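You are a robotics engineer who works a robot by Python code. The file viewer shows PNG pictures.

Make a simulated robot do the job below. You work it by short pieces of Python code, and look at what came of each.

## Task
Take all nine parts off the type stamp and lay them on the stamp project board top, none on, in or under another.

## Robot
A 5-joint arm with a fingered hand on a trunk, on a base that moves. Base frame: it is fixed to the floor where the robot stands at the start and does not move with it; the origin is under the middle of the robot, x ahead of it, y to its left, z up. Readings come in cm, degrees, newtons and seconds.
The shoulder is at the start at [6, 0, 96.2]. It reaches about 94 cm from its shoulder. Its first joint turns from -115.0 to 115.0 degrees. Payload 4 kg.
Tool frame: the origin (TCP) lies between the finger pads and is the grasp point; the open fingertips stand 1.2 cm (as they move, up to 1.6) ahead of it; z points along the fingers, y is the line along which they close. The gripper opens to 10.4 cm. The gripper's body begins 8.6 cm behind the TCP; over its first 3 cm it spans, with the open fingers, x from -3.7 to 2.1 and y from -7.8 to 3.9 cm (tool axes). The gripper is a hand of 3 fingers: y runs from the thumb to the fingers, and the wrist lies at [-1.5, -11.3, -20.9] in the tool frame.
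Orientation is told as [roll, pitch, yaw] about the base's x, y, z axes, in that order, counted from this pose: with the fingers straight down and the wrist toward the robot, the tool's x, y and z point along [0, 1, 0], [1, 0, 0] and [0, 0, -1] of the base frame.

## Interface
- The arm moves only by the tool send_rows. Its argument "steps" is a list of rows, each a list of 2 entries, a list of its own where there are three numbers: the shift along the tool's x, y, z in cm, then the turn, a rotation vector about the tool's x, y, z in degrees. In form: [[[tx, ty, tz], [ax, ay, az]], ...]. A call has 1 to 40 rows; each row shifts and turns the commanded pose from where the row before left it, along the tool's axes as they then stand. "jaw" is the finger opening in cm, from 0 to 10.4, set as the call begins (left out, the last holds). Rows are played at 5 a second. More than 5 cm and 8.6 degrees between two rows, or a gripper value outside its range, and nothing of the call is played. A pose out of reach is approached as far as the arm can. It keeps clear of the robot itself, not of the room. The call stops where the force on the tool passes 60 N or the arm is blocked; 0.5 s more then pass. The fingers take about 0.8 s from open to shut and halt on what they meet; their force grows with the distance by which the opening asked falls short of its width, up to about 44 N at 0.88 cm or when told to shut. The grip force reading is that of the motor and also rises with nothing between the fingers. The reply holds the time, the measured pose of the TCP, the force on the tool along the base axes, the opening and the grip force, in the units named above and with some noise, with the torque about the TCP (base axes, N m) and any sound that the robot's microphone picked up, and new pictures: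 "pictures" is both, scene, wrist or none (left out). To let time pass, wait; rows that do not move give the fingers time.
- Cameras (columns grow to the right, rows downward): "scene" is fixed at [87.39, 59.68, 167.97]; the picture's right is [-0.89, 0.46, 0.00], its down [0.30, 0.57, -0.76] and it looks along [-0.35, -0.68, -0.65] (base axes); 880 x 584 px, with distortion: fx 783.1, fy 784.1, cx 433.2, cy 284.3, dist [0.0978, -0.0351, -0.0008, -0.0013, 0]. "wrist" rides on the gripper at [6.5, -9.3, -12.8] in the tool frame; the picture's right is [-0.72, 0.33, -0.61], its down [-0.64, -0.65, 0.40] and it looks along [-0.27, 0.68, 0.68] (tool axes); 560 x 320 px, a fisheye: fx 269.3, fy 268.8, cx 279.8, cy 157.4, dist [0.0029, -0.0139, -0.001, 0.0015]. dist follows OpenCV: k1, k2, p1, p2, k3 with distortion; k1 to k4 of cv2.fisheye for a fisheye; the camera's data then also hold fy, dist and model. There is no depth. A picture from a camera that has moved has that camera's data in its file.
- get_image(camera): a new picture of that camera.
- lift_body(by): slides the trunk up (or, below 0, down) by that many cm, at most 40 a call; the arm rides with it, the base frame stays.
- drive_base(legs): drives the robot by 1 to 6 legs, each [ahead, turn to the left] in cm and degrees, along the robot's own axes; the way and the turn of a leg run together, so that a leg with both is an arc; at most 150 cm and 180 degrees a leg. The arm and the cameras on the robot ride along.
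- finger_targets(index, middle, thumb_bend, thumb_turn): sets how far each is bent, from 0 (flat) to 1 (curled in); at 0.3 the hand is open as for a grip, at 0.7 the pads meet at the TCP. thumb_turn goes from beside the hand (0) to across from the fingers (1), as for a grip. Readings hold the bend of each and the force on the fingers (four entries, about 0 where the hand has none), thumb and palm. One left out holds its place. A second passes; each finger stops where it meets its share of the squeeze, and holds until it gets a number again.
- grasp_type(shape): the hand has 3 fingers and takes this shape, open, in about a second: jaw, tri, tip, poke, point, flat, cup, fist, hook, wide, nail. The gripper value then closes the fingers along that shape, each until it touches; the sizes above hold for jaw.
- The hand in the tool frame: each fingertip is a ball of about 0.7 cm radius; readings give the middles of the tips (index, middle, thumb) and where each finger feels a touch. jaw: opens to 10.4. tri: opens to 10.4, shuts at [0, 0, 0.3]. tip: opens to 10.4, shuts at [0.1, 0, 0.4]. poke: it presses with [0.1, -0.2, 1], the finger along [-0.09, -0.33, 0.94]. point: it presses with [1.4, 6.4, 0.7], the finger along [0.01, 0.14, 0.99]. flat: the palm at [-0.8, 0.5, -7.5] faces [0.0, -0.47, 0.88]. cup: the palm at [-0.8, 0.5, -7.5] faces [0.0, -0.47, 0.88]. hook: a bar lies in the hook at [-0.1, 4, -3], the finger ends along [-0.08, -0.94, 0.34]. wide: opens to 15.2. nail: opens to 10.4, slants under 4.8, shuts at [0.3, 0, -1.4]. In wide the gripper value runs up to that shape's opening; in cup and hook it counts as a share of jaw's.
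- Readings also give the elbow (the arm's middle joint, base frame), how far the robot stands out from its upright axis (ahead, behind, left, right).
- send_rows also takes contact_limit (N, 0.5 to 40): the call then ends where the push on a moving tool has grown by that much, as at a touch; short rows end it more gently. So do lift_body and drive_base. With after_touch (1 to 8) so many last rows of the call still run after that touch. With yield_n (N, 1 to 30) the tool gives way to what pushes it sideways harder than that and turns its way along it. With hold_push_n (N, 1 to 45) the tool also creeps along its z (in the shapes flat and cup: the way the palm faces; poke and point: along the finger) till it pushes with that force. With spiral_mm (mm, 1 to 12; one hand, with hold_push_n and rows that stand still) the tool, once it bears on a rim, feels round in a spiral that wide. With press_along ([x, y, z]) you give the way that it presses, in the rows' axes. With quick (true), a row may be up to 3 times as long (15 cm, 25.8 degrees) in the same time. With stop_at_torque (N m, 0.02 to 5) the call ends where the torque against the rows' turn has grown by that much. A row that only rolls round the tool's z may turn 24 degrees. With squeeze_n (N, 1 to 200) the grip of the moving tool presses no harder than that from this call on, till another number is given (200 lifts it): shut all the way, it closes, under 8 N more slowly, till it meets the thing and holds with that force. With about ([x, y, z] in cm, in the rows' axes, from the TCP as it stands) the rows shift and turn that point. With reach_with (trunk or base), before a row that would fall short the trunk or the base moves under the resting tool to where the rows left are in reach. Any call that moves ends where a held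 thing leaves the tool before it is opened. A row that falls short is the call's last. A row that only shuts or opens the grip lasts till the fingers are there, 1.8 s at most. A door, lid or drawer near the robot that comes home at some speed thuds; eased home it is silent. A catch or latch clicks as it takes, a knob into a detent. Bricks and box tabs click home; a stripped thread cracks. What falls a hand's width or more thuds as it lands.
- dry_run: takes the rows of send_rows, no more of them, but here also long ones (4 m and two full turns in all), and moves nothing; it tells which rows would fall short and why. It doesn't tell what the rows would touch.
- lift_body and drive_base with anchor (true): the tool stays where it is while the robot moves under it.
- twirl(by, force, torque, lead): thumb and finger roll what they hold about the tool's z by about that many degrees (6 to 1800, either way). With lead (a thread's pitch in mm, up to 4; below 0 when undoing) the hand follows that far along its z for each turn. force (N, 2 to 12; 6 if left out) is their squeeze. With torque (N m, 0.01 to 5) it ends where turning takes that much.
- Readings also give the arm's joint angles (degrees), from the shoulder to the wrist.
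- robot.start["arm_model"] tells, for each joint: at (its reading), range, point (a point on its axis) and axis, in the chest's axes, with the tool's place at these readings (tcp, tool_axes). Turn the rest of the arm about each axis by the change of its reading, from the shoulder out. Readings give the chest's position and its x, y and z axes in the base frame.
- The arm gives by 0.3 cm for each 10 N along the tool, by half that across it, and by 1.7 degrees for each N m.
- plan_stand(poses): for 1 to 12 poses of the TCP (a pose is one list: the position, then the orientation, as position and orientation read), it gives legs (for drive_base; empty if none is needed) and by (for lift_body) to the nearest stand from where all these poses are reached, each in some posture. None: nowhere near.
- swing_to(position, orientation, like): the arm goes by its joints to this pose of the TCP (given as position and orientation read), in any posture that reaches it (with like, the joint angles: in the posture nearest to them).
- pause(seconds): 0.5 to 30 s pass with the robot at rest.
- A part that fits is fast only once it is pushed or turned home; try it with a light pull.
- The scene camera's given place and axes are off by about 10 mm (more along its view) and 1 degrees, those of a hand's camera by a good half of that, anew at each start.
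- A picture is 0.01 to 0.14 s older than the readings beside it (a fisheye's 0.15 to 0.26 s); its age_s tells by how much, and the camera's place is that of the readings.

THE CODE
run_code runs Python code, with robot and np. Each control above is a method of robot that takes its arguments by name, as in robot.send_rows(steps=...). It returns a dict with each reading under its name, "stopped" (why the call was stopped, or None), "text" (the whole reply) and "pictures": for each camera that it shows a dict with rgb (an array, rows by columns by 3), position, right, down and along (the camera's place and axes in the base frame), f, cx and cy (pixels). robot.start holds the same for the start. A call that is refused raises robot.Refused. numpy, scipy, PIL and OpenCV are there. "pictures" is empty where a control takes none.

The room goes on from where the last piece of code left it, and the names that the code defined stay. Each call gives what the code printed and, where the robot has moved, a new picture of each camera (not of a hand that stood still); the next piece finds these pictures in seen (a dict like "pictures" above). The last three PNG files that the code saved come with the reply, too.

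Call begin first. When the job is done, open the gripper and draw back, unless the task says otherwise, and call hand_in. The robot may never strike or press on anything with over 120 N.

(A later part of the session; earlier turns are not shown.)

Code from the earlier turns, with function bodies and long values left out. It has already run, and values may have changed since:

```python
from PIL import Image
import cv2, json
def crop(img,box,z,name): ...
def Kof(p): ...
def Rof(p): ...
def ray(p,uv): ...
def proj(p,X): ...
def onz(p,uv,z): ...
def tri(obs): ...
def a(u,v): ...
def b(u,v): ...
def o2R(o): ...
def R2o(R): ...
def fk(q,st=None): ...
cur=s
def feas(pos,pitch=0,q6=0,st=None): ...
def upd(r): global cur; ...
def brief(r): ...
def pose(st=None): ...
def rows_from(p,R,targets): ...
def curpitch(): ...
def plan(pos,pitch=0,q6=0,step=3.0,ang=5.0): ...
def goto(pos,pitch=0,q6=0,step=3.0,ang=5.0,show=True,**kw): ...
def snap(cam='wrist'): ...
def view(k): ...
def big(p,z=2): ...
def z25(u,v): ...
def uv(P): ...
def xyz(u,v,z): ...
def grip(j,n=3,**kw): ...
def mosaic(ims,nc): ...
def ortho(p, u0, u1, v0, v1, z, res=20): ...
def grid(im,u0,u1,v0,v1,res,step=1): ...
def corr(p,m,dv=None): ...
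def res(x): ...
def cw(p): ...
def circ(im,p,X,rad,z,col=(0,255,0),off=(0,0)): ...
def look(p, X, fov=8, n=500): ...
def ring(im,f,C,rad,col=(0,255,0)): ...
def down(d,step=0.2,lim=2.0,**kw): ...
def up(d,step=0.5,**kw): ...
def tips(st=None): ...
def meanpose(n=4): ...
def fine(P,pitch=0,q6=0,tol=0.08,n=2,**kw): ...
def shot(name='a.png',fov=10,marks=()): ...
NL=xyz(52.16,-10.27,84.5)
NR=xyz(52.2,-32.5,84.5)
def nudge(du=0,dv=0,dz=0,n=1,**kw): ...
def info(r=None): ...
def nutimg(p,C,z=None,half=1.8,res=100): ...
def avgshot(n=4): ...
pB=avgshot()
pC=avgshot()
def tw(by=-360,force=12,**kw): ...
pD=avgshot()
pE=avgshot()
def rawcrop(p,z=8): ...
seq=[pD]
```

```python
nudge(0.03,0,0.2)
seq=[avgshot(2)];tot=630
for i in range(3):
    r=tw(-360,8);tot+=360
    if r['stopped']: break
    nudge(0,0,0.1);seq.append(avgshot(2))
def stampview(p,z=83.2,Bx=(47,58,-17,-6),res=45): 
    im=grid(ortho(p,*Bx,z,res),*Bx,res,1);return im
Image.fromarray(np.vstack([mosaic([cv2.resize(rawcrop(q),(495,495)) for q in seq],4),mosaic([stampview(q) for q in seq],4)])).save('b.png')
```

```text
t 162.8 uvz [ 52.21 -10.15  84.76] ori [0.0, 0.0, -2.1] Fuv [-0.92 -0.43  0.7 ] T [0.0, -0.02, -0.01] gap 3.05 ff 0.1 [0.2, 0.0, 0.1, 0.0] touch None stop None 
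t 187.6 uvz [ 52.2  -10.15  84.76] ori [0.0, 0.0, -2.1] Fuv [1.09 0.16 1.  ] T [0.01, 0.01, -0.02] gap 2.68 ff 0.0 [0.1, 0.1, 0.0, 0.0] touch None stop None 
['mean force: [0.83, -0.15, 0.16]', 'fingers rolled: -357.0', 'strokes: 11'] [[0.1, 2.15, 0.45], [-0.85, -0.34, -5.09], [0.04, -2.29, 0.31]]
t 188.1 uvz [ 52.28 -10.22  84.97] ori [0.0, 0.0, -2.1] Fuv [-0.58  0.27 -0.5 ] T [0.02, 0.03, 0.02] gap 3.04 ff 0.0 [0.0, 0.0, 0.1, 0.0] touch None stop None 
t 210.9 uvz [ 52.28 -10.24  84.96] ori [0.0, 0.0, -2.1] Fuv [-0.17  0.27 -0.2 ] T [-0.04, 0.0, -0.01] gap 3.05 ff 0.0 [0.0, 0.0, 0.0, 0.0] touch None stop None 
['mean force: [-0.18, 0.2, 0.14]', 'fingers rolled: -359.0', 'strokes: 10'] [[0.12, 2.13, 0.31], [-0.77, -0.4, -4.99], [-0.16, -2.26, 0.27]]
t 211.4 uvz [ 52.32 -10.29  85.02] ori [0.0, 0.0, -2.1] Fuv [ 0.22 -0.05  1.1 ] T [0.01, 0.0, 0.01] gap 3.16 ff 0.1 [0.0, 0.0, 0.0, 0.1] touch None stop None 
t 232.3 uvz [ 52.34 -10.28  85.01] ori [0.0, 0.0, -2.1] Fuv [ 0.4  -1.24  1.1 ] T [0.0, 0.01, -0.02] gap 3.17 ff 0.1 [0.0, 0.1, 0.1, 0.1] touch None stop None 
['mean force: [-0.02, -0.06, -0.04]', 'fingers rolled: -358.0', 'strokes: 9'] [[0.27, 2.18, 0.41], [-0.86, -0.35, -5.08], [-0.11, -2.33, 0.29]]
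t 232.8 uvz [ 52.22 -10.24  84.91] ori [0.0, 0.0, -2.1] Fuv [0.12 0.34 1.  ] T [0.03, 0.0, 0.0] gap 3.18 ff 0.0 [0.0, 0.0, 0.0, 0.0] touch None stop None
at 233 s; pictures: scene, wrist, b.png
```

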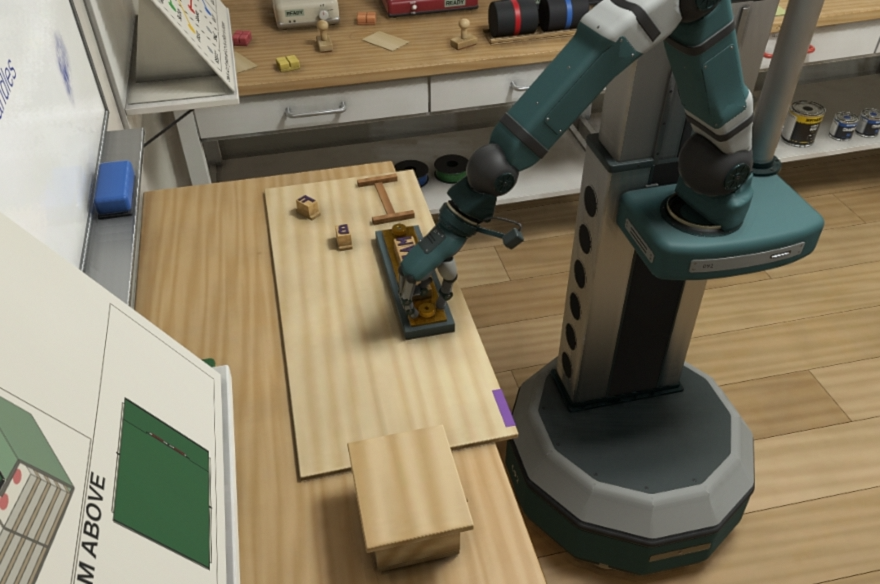

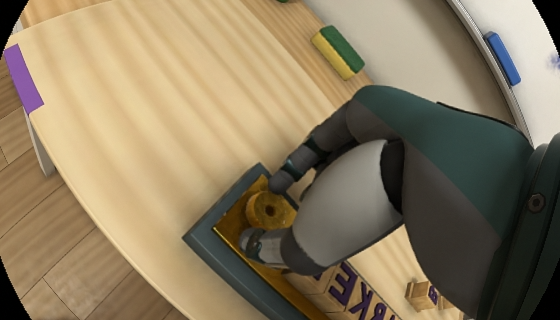

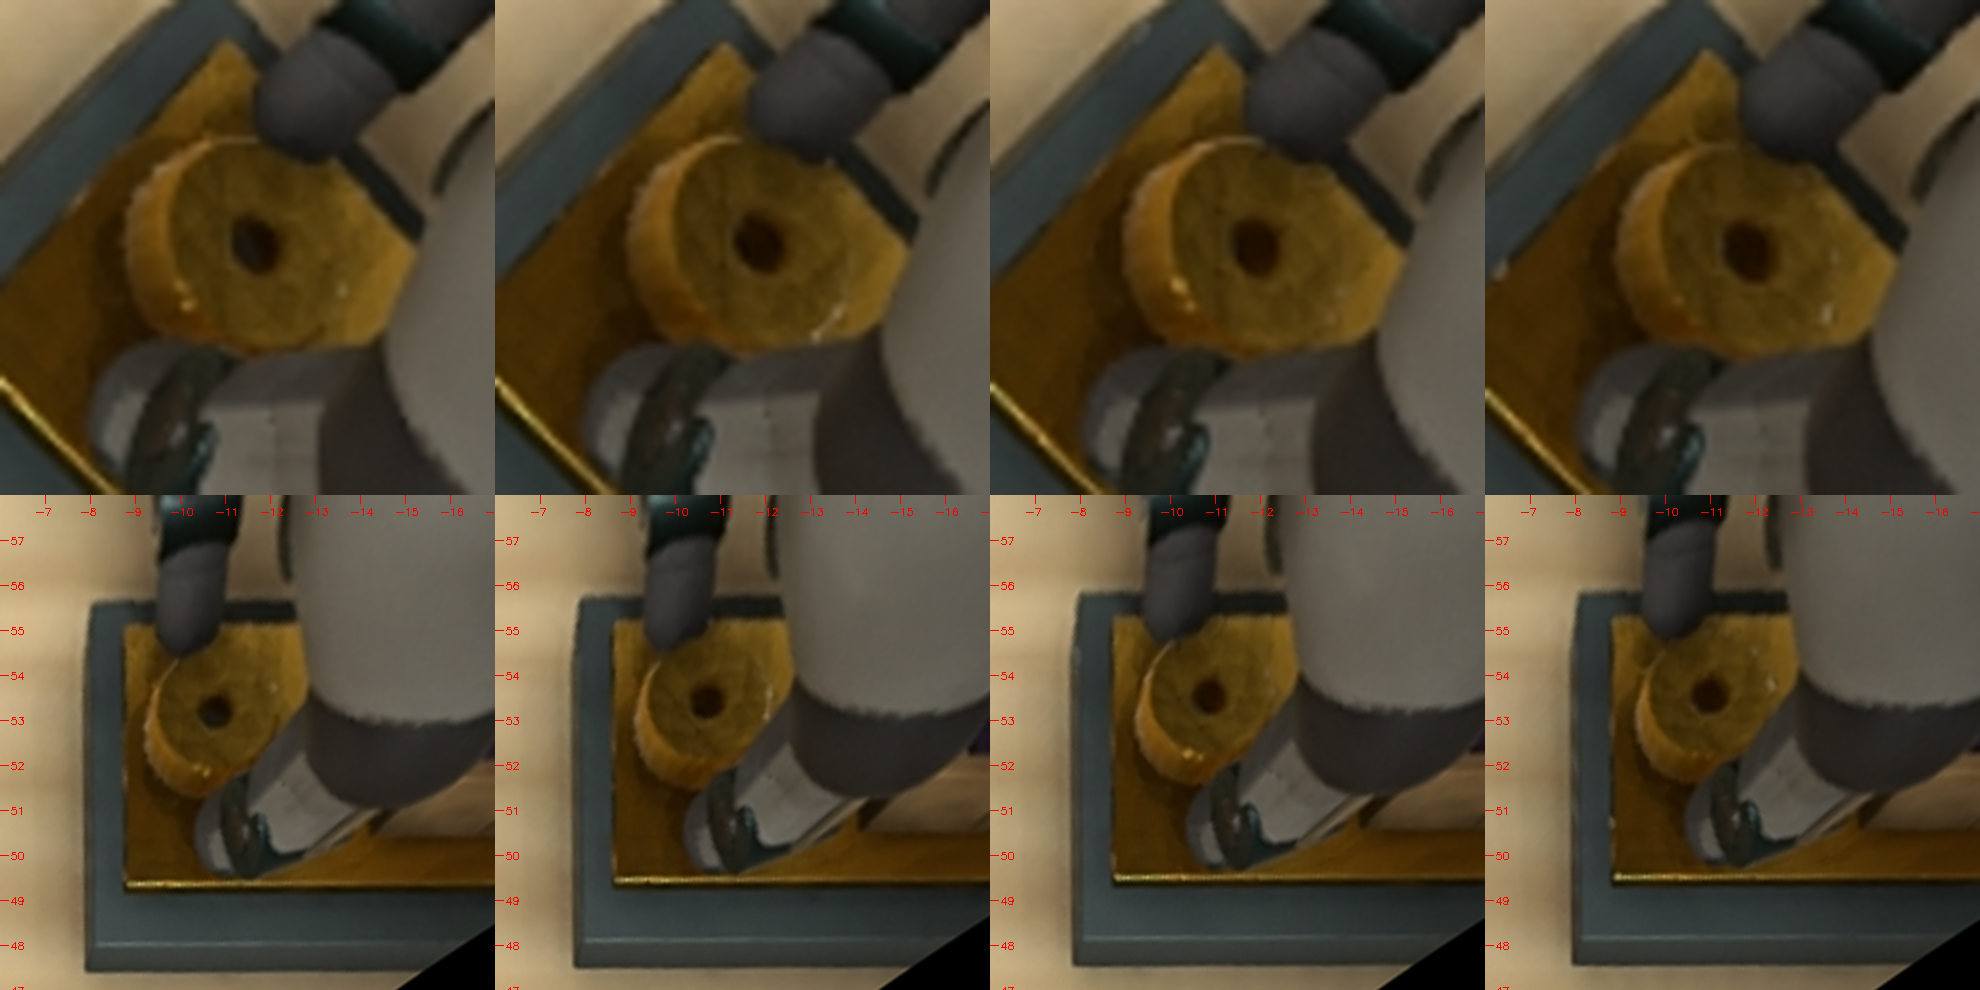

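```python
r=grip(0,5,squeeze_n=5);info()
r=down(-0.4,0.08,2.0);info();upd(robot.pause(seconds=0.6));info()
q=avgshot(2)
Image.fromarray(np.vstack([mosaic([cv2.resize(rawcrop(q),(495,495)) for q in (seq[-1],q)],2),mosaic([stampview(q) for q in (seq[-1],q)],2)])).save('b.png')
```

```text
t 234.4 uvz [ 52.23 -10.24  84.9 ] ori [0.0, 0.0, -2.1] Fuv [0.17 0.56 0.6 ] T [0.01, -0.01, -0.02] gap 2.22 ff 4.8 [4.7, 0.0, 0.0, 0.1] touch [[-0.01, 1.16, 0.41], None, [-0.04, -1.23, 0.28]] stop None 
t 235.7 pos [48.57, -22.24, 85.51] ori [0.0, 0.0, -2.1] F [-0.3, 0.3, -1.0] gap 2.21 ff 5.2 stop None
t 235.7 uvz [ 52.44 -10.2   85.51] ori [0.0, 0.0, -2.1] Fuv [-0.36  0.22 -1.  ] T [-0.02, 0.0, 0.02] gap 2.21 ff 5.2 [4.2, 0.0, 0.0, 0.0] touch [[-0.03, 1.2, 0.44], None, [-0.05, -1.36, 0.27]] stop None 
t 236.3 uvz [ 52.44 -10.19  85.52] ori [0.0, 0.0, -2.1] Fuv [-0.73 -0.79 -0.3 ] T [0.01, 0.0, -0.02] gap 2.21 ff 4.8 [4.2, 0.1, 0.1, 0.0] touch [[-0.04, 1.21, 0.49], None, [0.0, -1.35, 0.35]] stop None
at 236 s; pictures: scene, wrist, b.png
```

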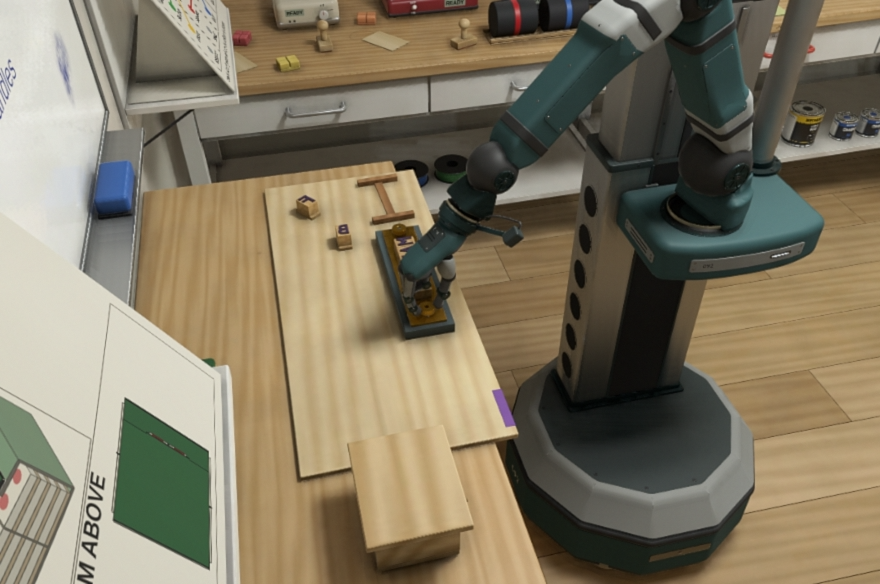

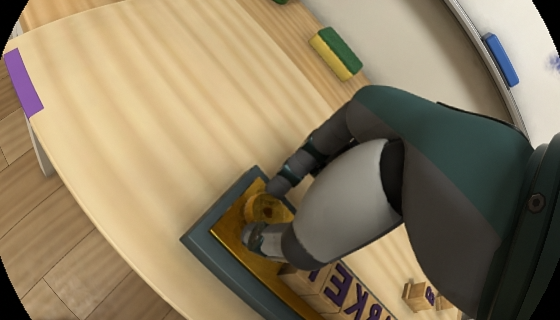

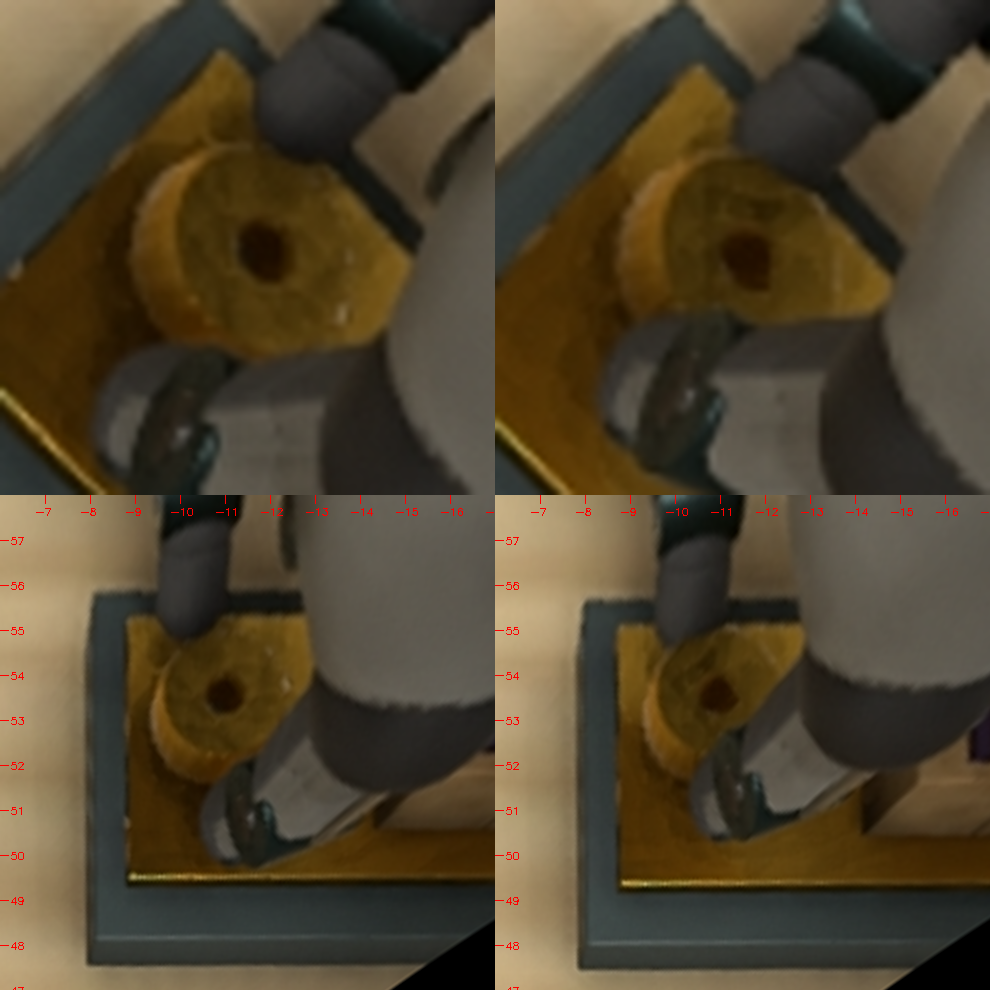

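```python
r=down(-1.6,0.2,2.5);info();upd(robot.pause(seconds=0.6));info()
q=shot(fov=12)
```

```text
t 238.4 pos [48.33, -22.13, 86.98] ori [0.0, 0.0, -2.1] F [-0.1, 0.2, -0.3] gap 2.21 ff 4.7 stop None
t 238.4 uvz [ 52.18 -10.15  86.98] ori [0.0, 0.0, -2.1] Fuv [-0.14  0.17 -0.3 ] T [-0.03, -0.01, 0.02] gap 2.21 ff 4.7 [4.2, 0.0, 0.0, 0.1] touch [[-0.05, 1.15, 0.32], None, [0.01, -1.26, 0.26]] stop None 
t 239.0 uvz [ 52.18 -10.15  86.97] ori [0.0, 0.0, -2.1] Fuv [ 0.44 -0.1   0.  ] T [0.01, -0.04, -0.02] gap 2.21 ff 5.0 [4.2, 0.0, 0.0, 0.1] touch [[-0.04, 1.17, 0.39], None, [0.05, -1.29, 0.31]] stop None
at 239 s; pictures: scene, wrist, a.png
```

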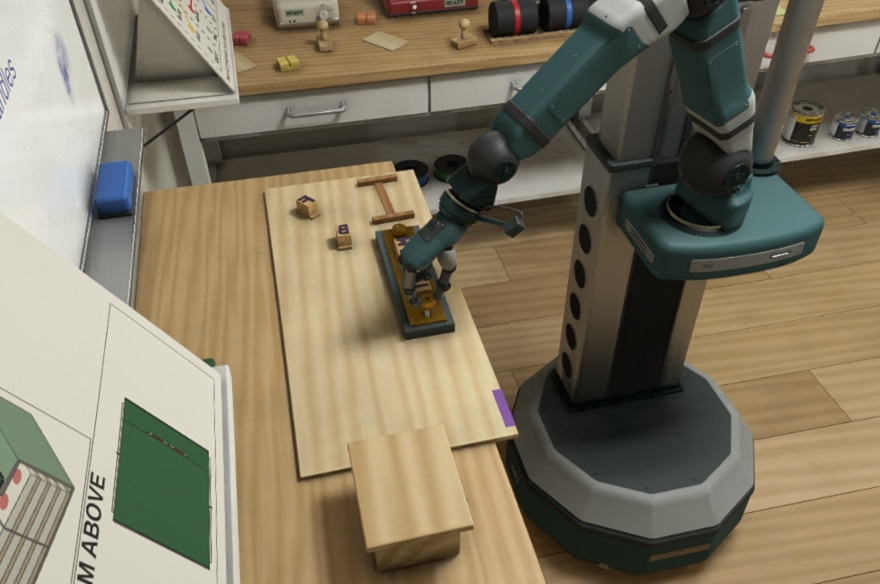

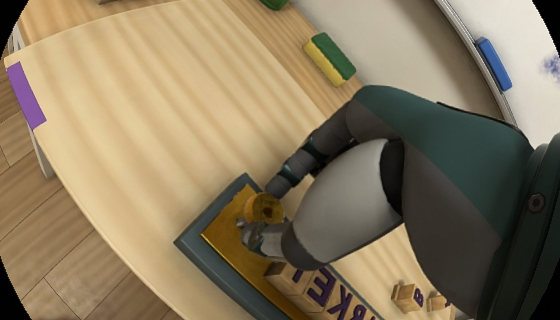

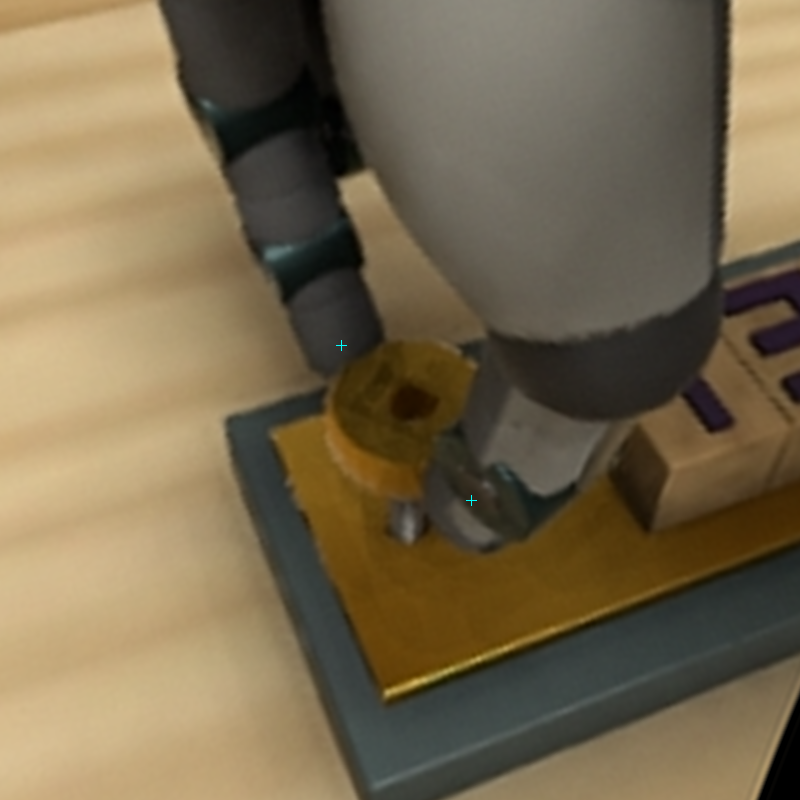

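```python
goto(xyz(52.2,-8,88.5),step=1.5);goto(xyz(52,-1,88),step=1.5);goto(xyz(52,-1,83.3),step=1.2);info()
r=down(1.5,0.1,2.0);info()
q=shot(fov=12)
```

```text
t 239.8 pos [49.04, -20.22, 88.72] ori [0.1, 0.0, 0.0] F [-0.7, -0.2, 0.8] gap 2.21 ff 5.3 stop None
t 241.3 pos [50.24, -13.19, 87.98] ori [0.0, 0.0, 7.3] F [-0.9, -0.2, -0.5] gap 2.26 ff 5.1 stop None
t 242.5 pos [50.33, -13.13, 82.99] ori [0.1, 0.0, 7.3] F [0.9, -0.2, -0.2] gap 2.26 ff 5.2 stop None
t 242.5 uvz [52.01 -0.93 82.99] ori [0.1, 0.0, 7.3] Fuv [ 0.92  0.02 -0.2 ] T [0.0, 0.0, 0.02] gap 2.26 ff 5.2 [4.9, 0.0, 0.0, 0.0] touch [[0.01, 1.2, 0.42], None, [0.03, -1.24, 0.34]] stop None 
t 245.5 pos [50.31, -13.06, 82.23] ori [0.0, 0.0, 7.3] F [0.2, 0.7, 1.2] gap 2.31 ff 5.5 stop stopped in row 12: the force on the tool changed by as much as was asked; the commanded pose now lies on the row's line, as far along as the tool got
t 245.5 uvz [51.97 -0.86 82.23] ori [0.0, 0.0, 7.3] Fuv [0.03 0.73 1.2 ] T [0.01, -0.03, 0.0] gap 2.31 ff 5.5 [5.2, 0.0, 0.0, 0.0] touch [[0.02, 1.15, 0.4], None, [0.03, -1.34, 0.2]] stop stopped in row 12: the force on the tool changed by as much as was asked; the commanded pose now lies on the row's line, as far along as the tool got
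at 245 s; pictures: scene, wrist, a.png
```

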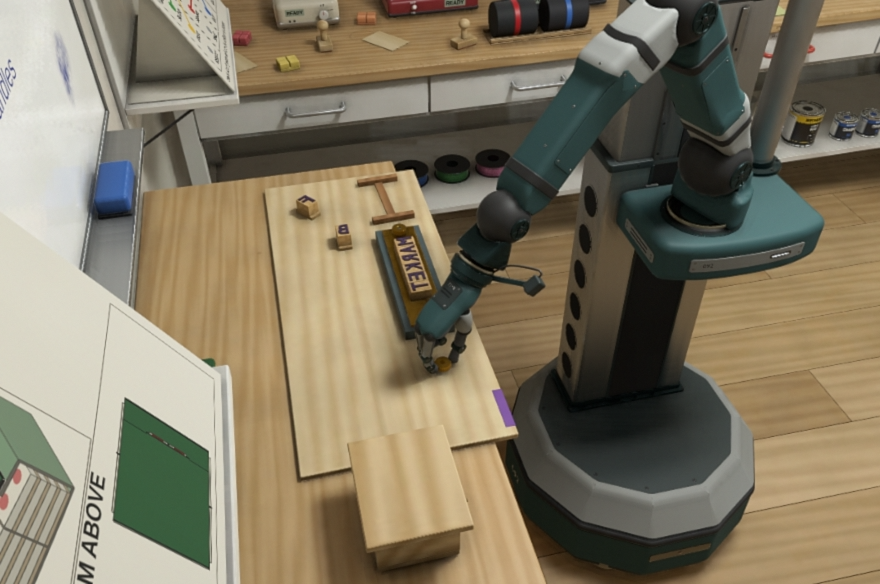

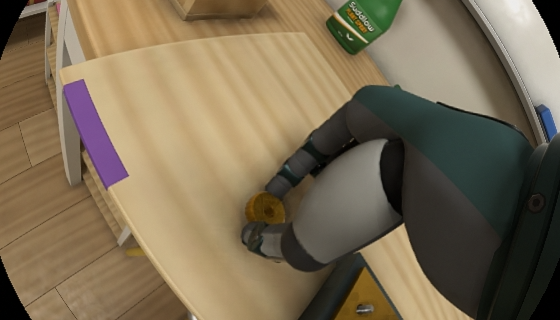

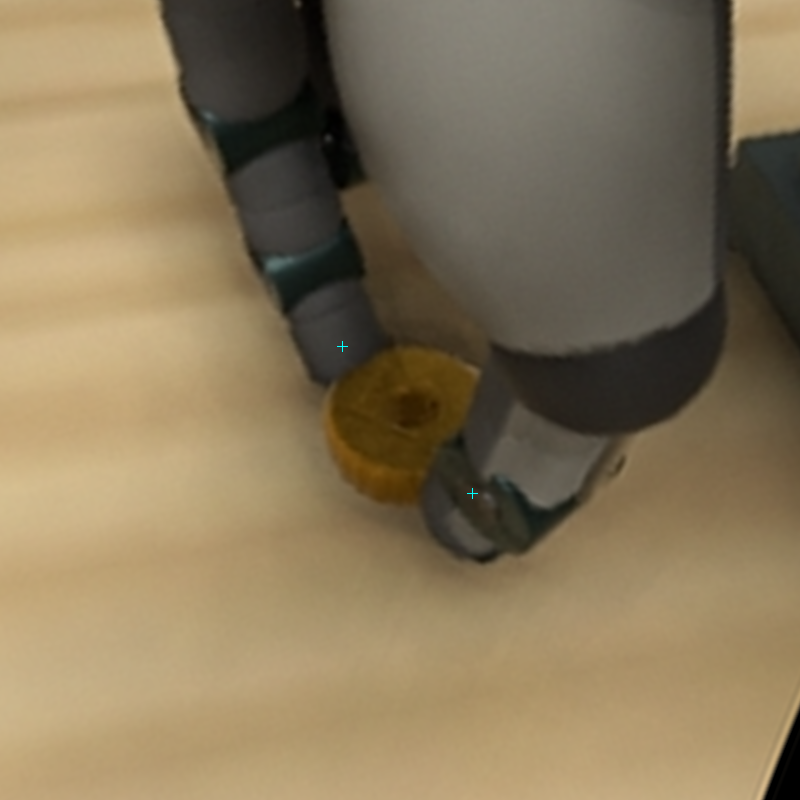

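```python
r=grip(3.6,4);info()
up(2,0.5);up(5,1.5);q=shot('b.png',fov=16)
goto(xyz(52.2,-32.5,89.5),step=3)
fine(xyz(52.25,-32.5,86.3))
q=shot(marks=[(NR,1.25)])
```

```text
t 247.0 uvz [51.96 -0.88 82.19] ori [0.0, 0.0, 7.3] Fuv [ 0.24 -0.56  0.5 ] T [0.03, -0.02, -0.02] gap 3.61 ff 0.1 [0.1, 0.1, 0.0, 0.1] touch None stop None 
t 248.3 pos [50.29, -13.21, 84.22] ori [0.0, 0.0, 7.3] F [0.2, -0.4, 0.6] gap 3.61 ff 0.0 stop None
t 249.5 pos [50.28, -13.17, 89.29] ori [0.0, -0.1, 7.3] F [0.4, 0.1, 0.1] gap 3.61 ff 0.0 stop None
t 252.2 pos [43.25, -43.73, 89.43] ori [0.0, 0.3, -26.3] F [-0.6, -0.2, -1.0] gap 3.61 ff 0.1 stop None
at [ 52.27 -32.56  86.44] [-0.2, 0.2, -25.9] [0.2, 0.7, 0.0] None
at 254 s; pictures: scene, wrist, b.png, a.png
```

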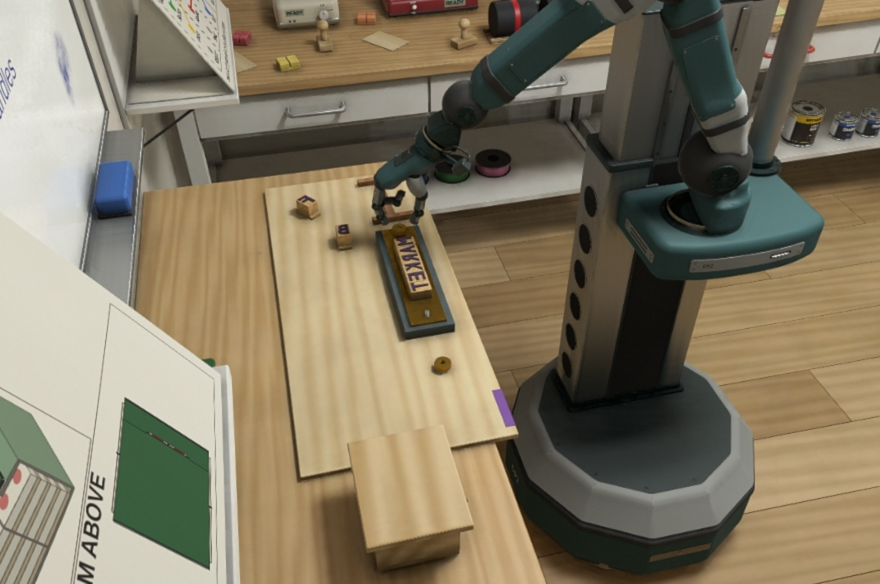

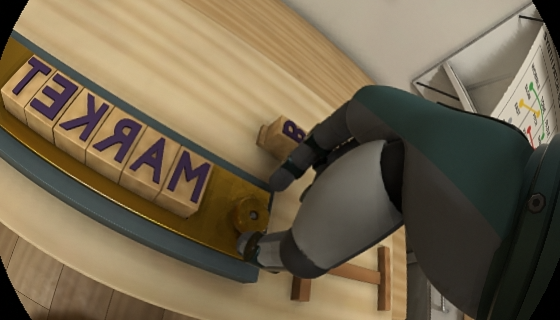

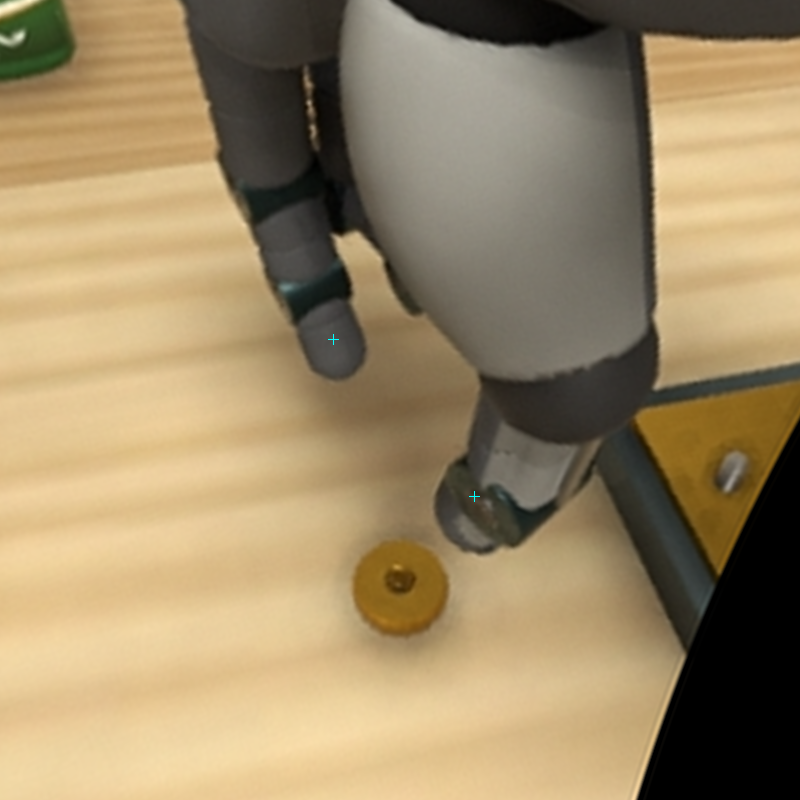

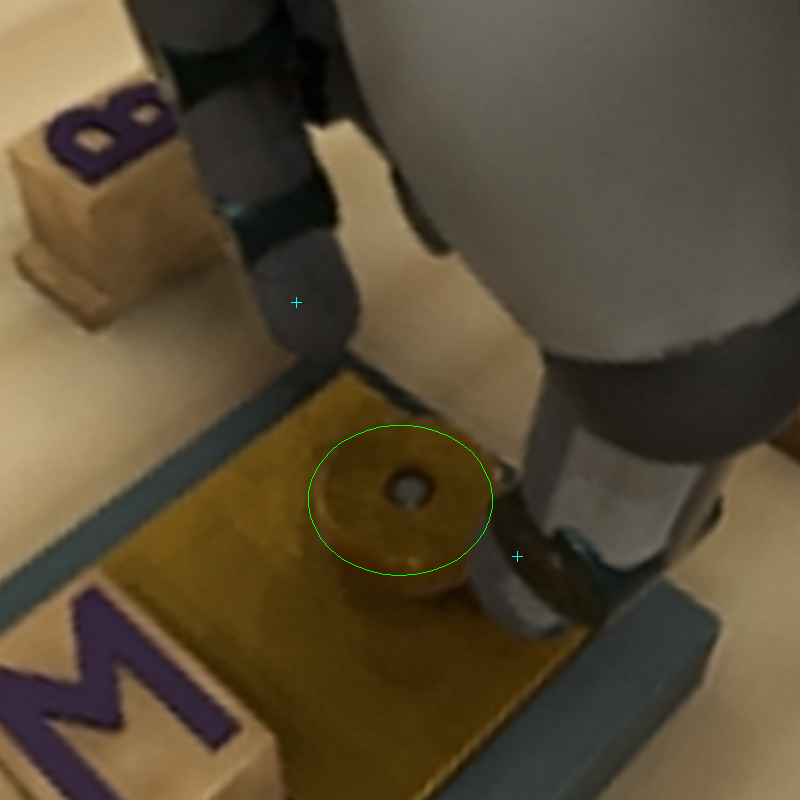

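```python
fine(xyz(52.3,-32.68,85.2))
r=down(1.2,0.1,2.0);info()
nudge(0,0,0.13)
q=avgshot(2)
Image.fromarray(mosaic([rawcrop(x) for x in (pD,q)],2)).save('b.png')
```

```text
at [ 52.2  -32.64  85.12] [0.0, 0.2, -26.5] [-0.1, 1.1, -0.6] None
t 258.4 pos [43.13, -43.93, 84.59] ori [0.0, 0.2, -26.5] F [0.9, -0.5, 0.1] gap 3.61 ff 0.1 stop stopped in row 10: the force on the tool changed by as much as was asked; the commanded pose now lies on the row's line, as far along as the tool got
t 258.4 uvz [ 52.25 -32.56  84.59] ori [0.0, 0.2, -26.5] Fuv [ 0.99 -0.27  0.1 ] T [-0.05, -0.03, 0.06] gap 3.61 ff 0.1 [0.7, 0.1, 0.1, 0.1] touch [[0.31, 2.76, 1.2], None, None] stop stopped in row 10: the force on the tool changed by as much as was asked; the commanded pose now lies on the row's line, as far along as the tool got 
t 258.9 uvz [ 52.34 -32.74  84.58] ori [0.0, 0.2, -26.4] Fuv [-0.82  0.01 -0.7 ] T [0.0, 0.02, 0.0] gap 3.61 ff 0.0 [0.0, 0.1, 0.1, 0.0] touch None stop None
at 259 s; pictures: scene, wrist, b.png
```

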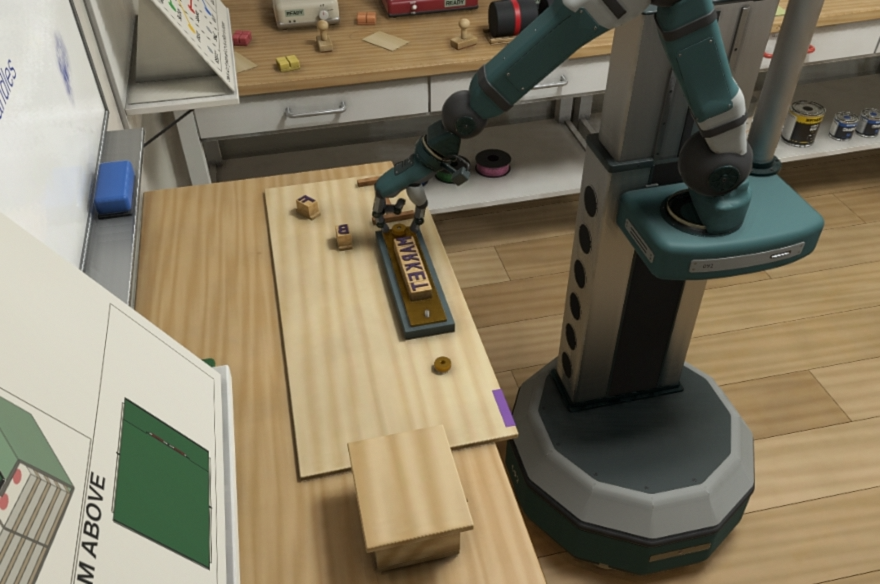

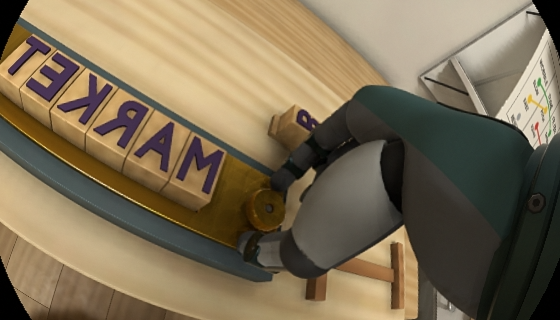

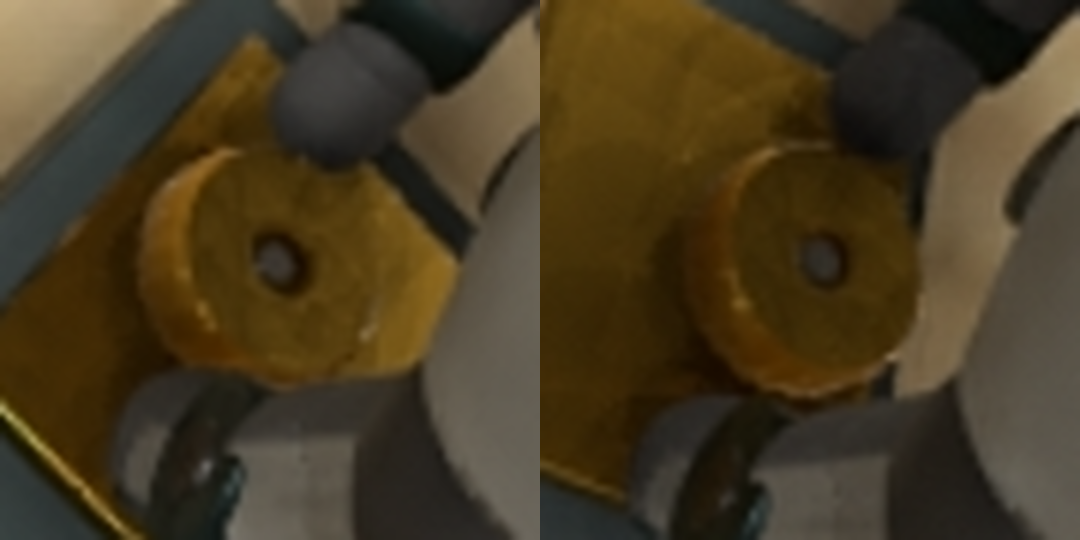

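```python
r=grip(0,5,squeeze_n=5);info()
r=grip(3.2,3,squeeze_n=200);info()
seq=[avgshot(2)]
r=tw(-60,12);seq.append(avgshot(2))
r=tw(-120,12);seq.append(avgshot(2))
Image.fromarray(mosaic([rawcrop(x) for x in seq],3)).save('b.png')
```

```text
t 260.8 uvz [ 52.38 -32.76  84.58] ori [0.0, 0.2, -26.4] Fuv [ 0.5  -1.22  0.5 ] T [0.01, -0.03, 0.02] gap 2.01 ff 4.8 [5.1, 0.1, 0.0, 0.1] touch [[-0.02, 1.28, 0.46], None, [-0.03, -1.19, 0.31]] stop None 
t 262.4 uvz [ 52.35 -32.75  84.59] ori [0.0, 0.2, -26.4] Fuv [-0.34 -0.29  0.5 ] T [0.0, 0.0, -0.01] gap 3.38 ff 0.0 [0.0, 0.0, 0.0, 0.0] touch None stop None 
t 271.6 uvz [ 52.34 -32.76  84.58] ori [0.0, 0.2, -26.5] Fuv [ 0.56  0.65 -0.2 ] T [-0.03, 0.03, -0.02] gap 3.25 ff 0.2 [0.0, 0.0, 0.1, 0.0] touch None stop None 
['mean force: [-0.05, -0.31, -0.06]', 'fingers rolled: -61.0', 'strokes: 3'] [[0.13, 2.26, 0.45], [-0.78, -0.31, -5.09], [-0.09, -2.21, 0.36]]
t 284.8 uvz [ 52.25 -32.69  84.59] ori [0.0, 0.2, -26.5] Fuv [0.   0.41 0.3 ] T [0.0, 0.0, -0.01] gap 3.24 ff 0.1 [0.0, 0.1, 0.1, 0.0] touch None stop None 
['mean force: [0.24, -0.37, 0.21]', 'fingers rolled: -125.0', 'strokes: 5'] [[0.06, 2.25, 0.39], [-0.78, -0.31, -5.09], [0.16, -2.15, 0.21]]
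at 285 s; pictures: scene, wrist, b.png
```

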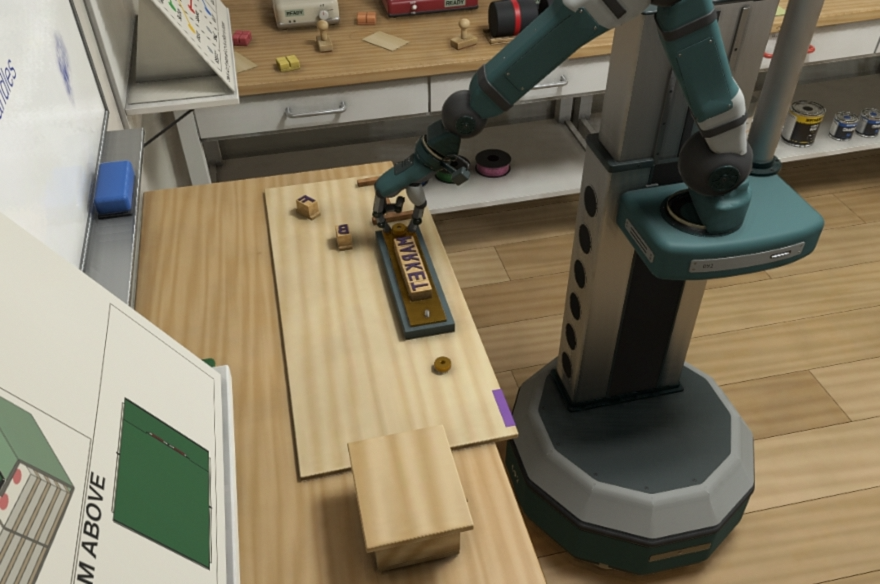

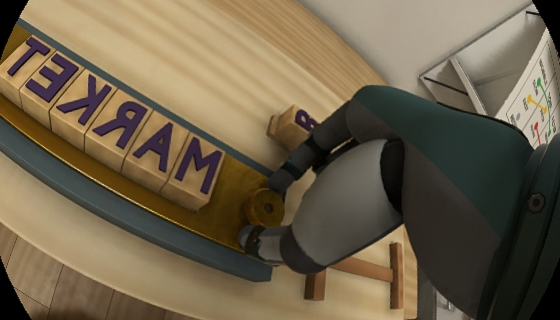

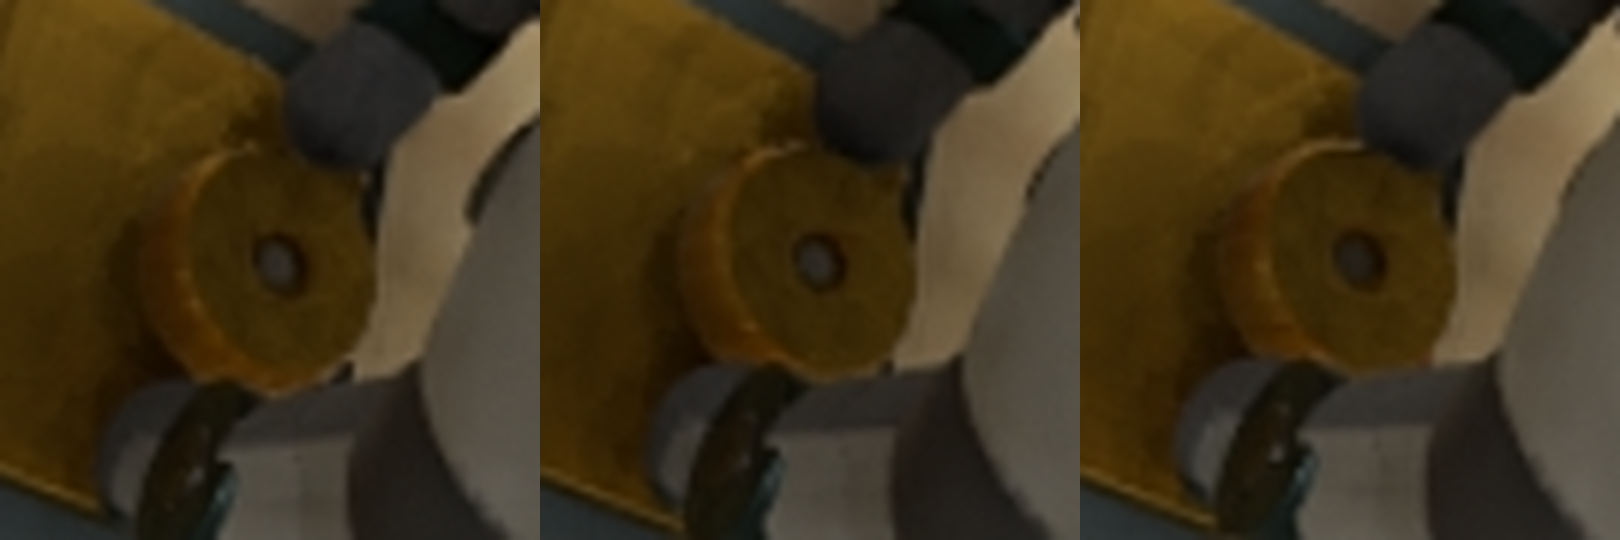

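```python
nudge(0,0,0.08);seq=[avgshot(2)]
for i in range(3):
    r=tw(-360,8)
    if r['stopped']: break
    nudge(0,0,0.1);seq.append(avgshot(2))
Image.fromarray(mosaic([cv2.resize(rawcrop(q),(495,495)) for q in seq],4)).save('b.png')
```

```text
t 285.3 uvz [ 52.33 -32.67  84.65] ori [0.0, 0.2, -26.5] Fuv [-0.09  0.39  0.4 ] T [0.01, 0.03, 0.01] gap 3.3 ff 0.0 [0.0, 0.1, 0.0, 0.0] touch None stop None 
t 310.0 uvz [ 52.35 -32.67  84.64] ori [0.0, 0.2, -26.5] Fuv [-0.49 -0.12  0.2 ] T [0.01, -0.01, -0.01] gap 3.29 ff 0.1 [0.0, 0.1, 0.0, 0.0] touch None stop None 
['mean force: [0.16, -0.13, 0.16]', 'fingers rolled: -359.0', 'strokes: 11'] [[-0.01, 2.3, 0.44], [-0.86, -0.38, -5.15], [-0.01, -2.3, 0.18]]
t 310.6 uvz [ 52.35 -32.66  84.87] ori [0.0, 0.2, -26.5] Fuv [-0.12  0.07 -0.1 ] T [0.01, 0.02, -0.02] gap 3.28 ff 0.1 [0.1, 0.0, 0.0, 0.0] touch None stop None 
t 335.3 uvz [ 52.33 -32.64  84.9 ] ori [0.0, 0.2, -26.5] Fuv [-0.69  1.17 -0.4 ] T [-0.01, 0.01, 0.0] gap 3.28 ff 0.0 [0.0, 0.1, 0.0, 0.1] touch None stop None 
['mean force: [1.36, -0.13, 0.06]', 'fingers rolled: -359.0', 'strokes: 11'] [[-0.03, 2.24, 0.4], [-0.85, -0.33, -5.16], [-0.01, -2.3, 0.18]]
t 335.9 uvz [ 52.34 -32.61  84.94] ori [0.0, 0.2, -26.4] Fuv [-0.51 -0.02  1.1 ] T [0.01, -0.02, -0.01] gap 3.17 ff 0.1 [0.0, 0.0, 0.0, 0.0] touch None stop None 
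t 358.7 uvz [ 52.2  -32.66  84.91] ori [0.0, 0.2, -26.5] Fuv [ 0.36 -1.05  0.  ] T [0.03, -0.06, 0.01] gap 2.9 ff 0.1 [0.0, 0.1, 0.0, 0.1] touch None stop None 
['mean force: [-0.33, 0.13, 0.07]', 'fingers rolled: -358.0', 'strokes: 10'] [[0.03, 2.35, 0.4], [-0.87, -0.32, -5.07], [-0.07, -1.98, 0.37]]
t 359.4 uvz [ 52.26 -32.66  84.98] ori [0.0, 0.2, -26.4] Fuv [-0.13 -1.16  1.  ] T [0.01, 0.0, 0.02] gap 3.09 ff 0.1 [0.0, 0.1, 0.0, 0.0] touch None stop None
at 359 s; pictures: scene, wrist, b.png
```

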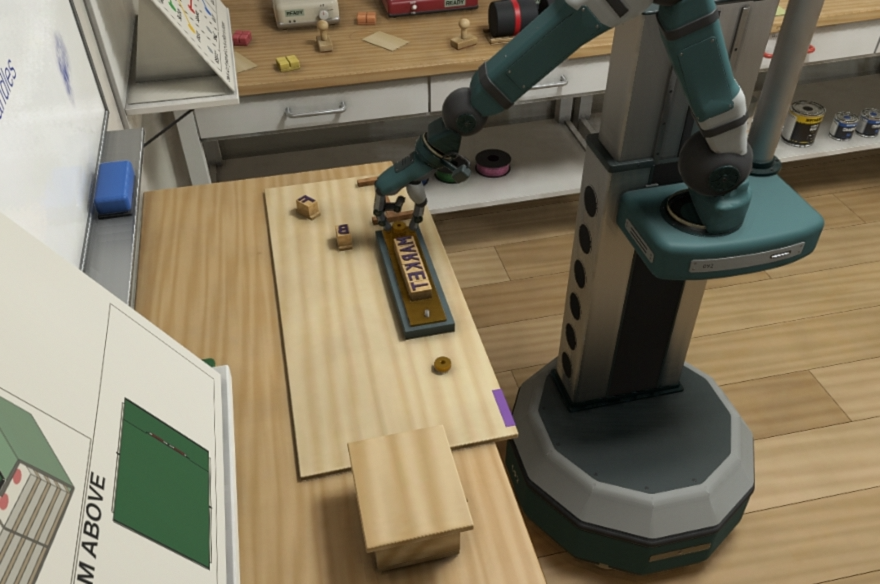

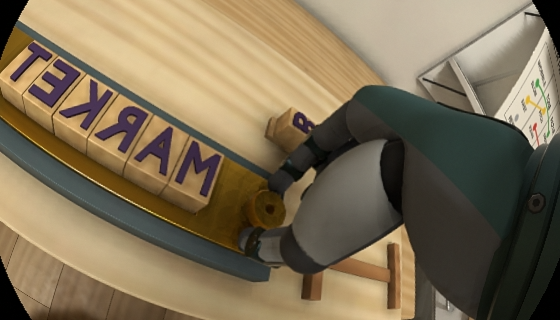

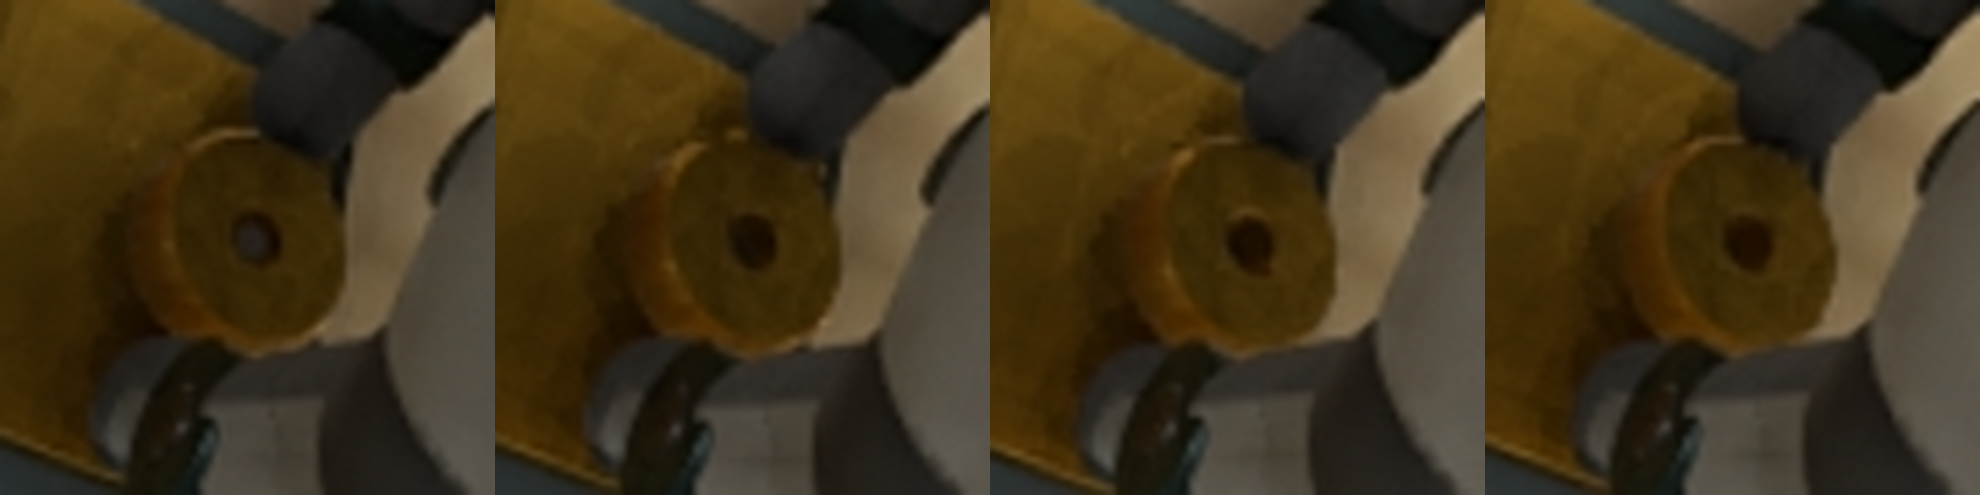

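```python
r=tw(-300,8);q1=avgshot(2)
r=grip(0,5,squeeze_n=5);info();q2=avgshot(2)
r=down(-0.4,0.08,1.8);info();upd(robot.pause(seconds=1));info();print(cur['mean force'] if 'mean force' in cur else '')
q3=avgshot(2)
Image.fromarray(mosaic([cv2.resize(rawcrop(q),(495,495)) for q in (seq[-1],q1,q2,q3)],4)).save('b.png')
```

```text
t 378.6 uvz [ 52.24 -32.65  85.08] ori [0.0, 0.2, -26.5] Fuv [-0.12  0.07 -0.4 ] T [0.04, 0.0, 0.02] gap 3.39 ff 0.0 [0.0, 0.1, 0.0, 0.0] touch None stop None 
['mean force: [0.98, -0.06, -0.11]', 'fingers rolled: -300.0', 'strokes: 8'] [[0.13, 2.44, 0.39], [-0.77, -0.16, -5.12], [-0.12, -2.18, 0.3]]
t 380.2 uvz [ 52.29 -32.62  85.07] ori [0.0, 0.2, -26.5] Fuv [2.09 0.3  0.2 ] T [0.0, -0.02, 0.01] gap 2.45 ff 2.9 [2.9, 0.0, 0.1, 0.0] touch [[-0.08, 1.43, 0.43], None, [-0.19, -1.19, 0.34]] stop None 
t 381.6 pos [43.17, -44.12, 85.45] ori [0.0, 0.2, -26.5] F [0.7, -0.4, -0.9] gap 2.55 ff 4.1 stop None
t 381.6 uvz [ 52.33 -32.73  85.45] ori [0.0, 0.2, -26.5] Fuv [ 0.77 -0.22 -0.9 ] T [0.01, 0.01, -0.01] gap 2.55 ff 4.1 [2.9, 0.0, 0.0, 0.0] touch [[-0.09, 1.36, 0.37], None, [-0.03, -1.22, 0.32]] stop None 
t 382.6 uvz [ 52.34 -32.73  85.47] ori [0.0, 0.2, -26.5] Fuv [ 2.11 -0.62 -0.3 ] T [-0.03, -0.04, 0.02] gap 2.35 ff 5.2 [3.8, 0.0, 0.1, 0.0] touch [[-0.09, 1.31, 0.43], None, [-0.15, -1.2, 0.29]] stop None 
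[0.48, 0.05, -0.28]
at 383 s; pictures: scene, wrist, b.png
```

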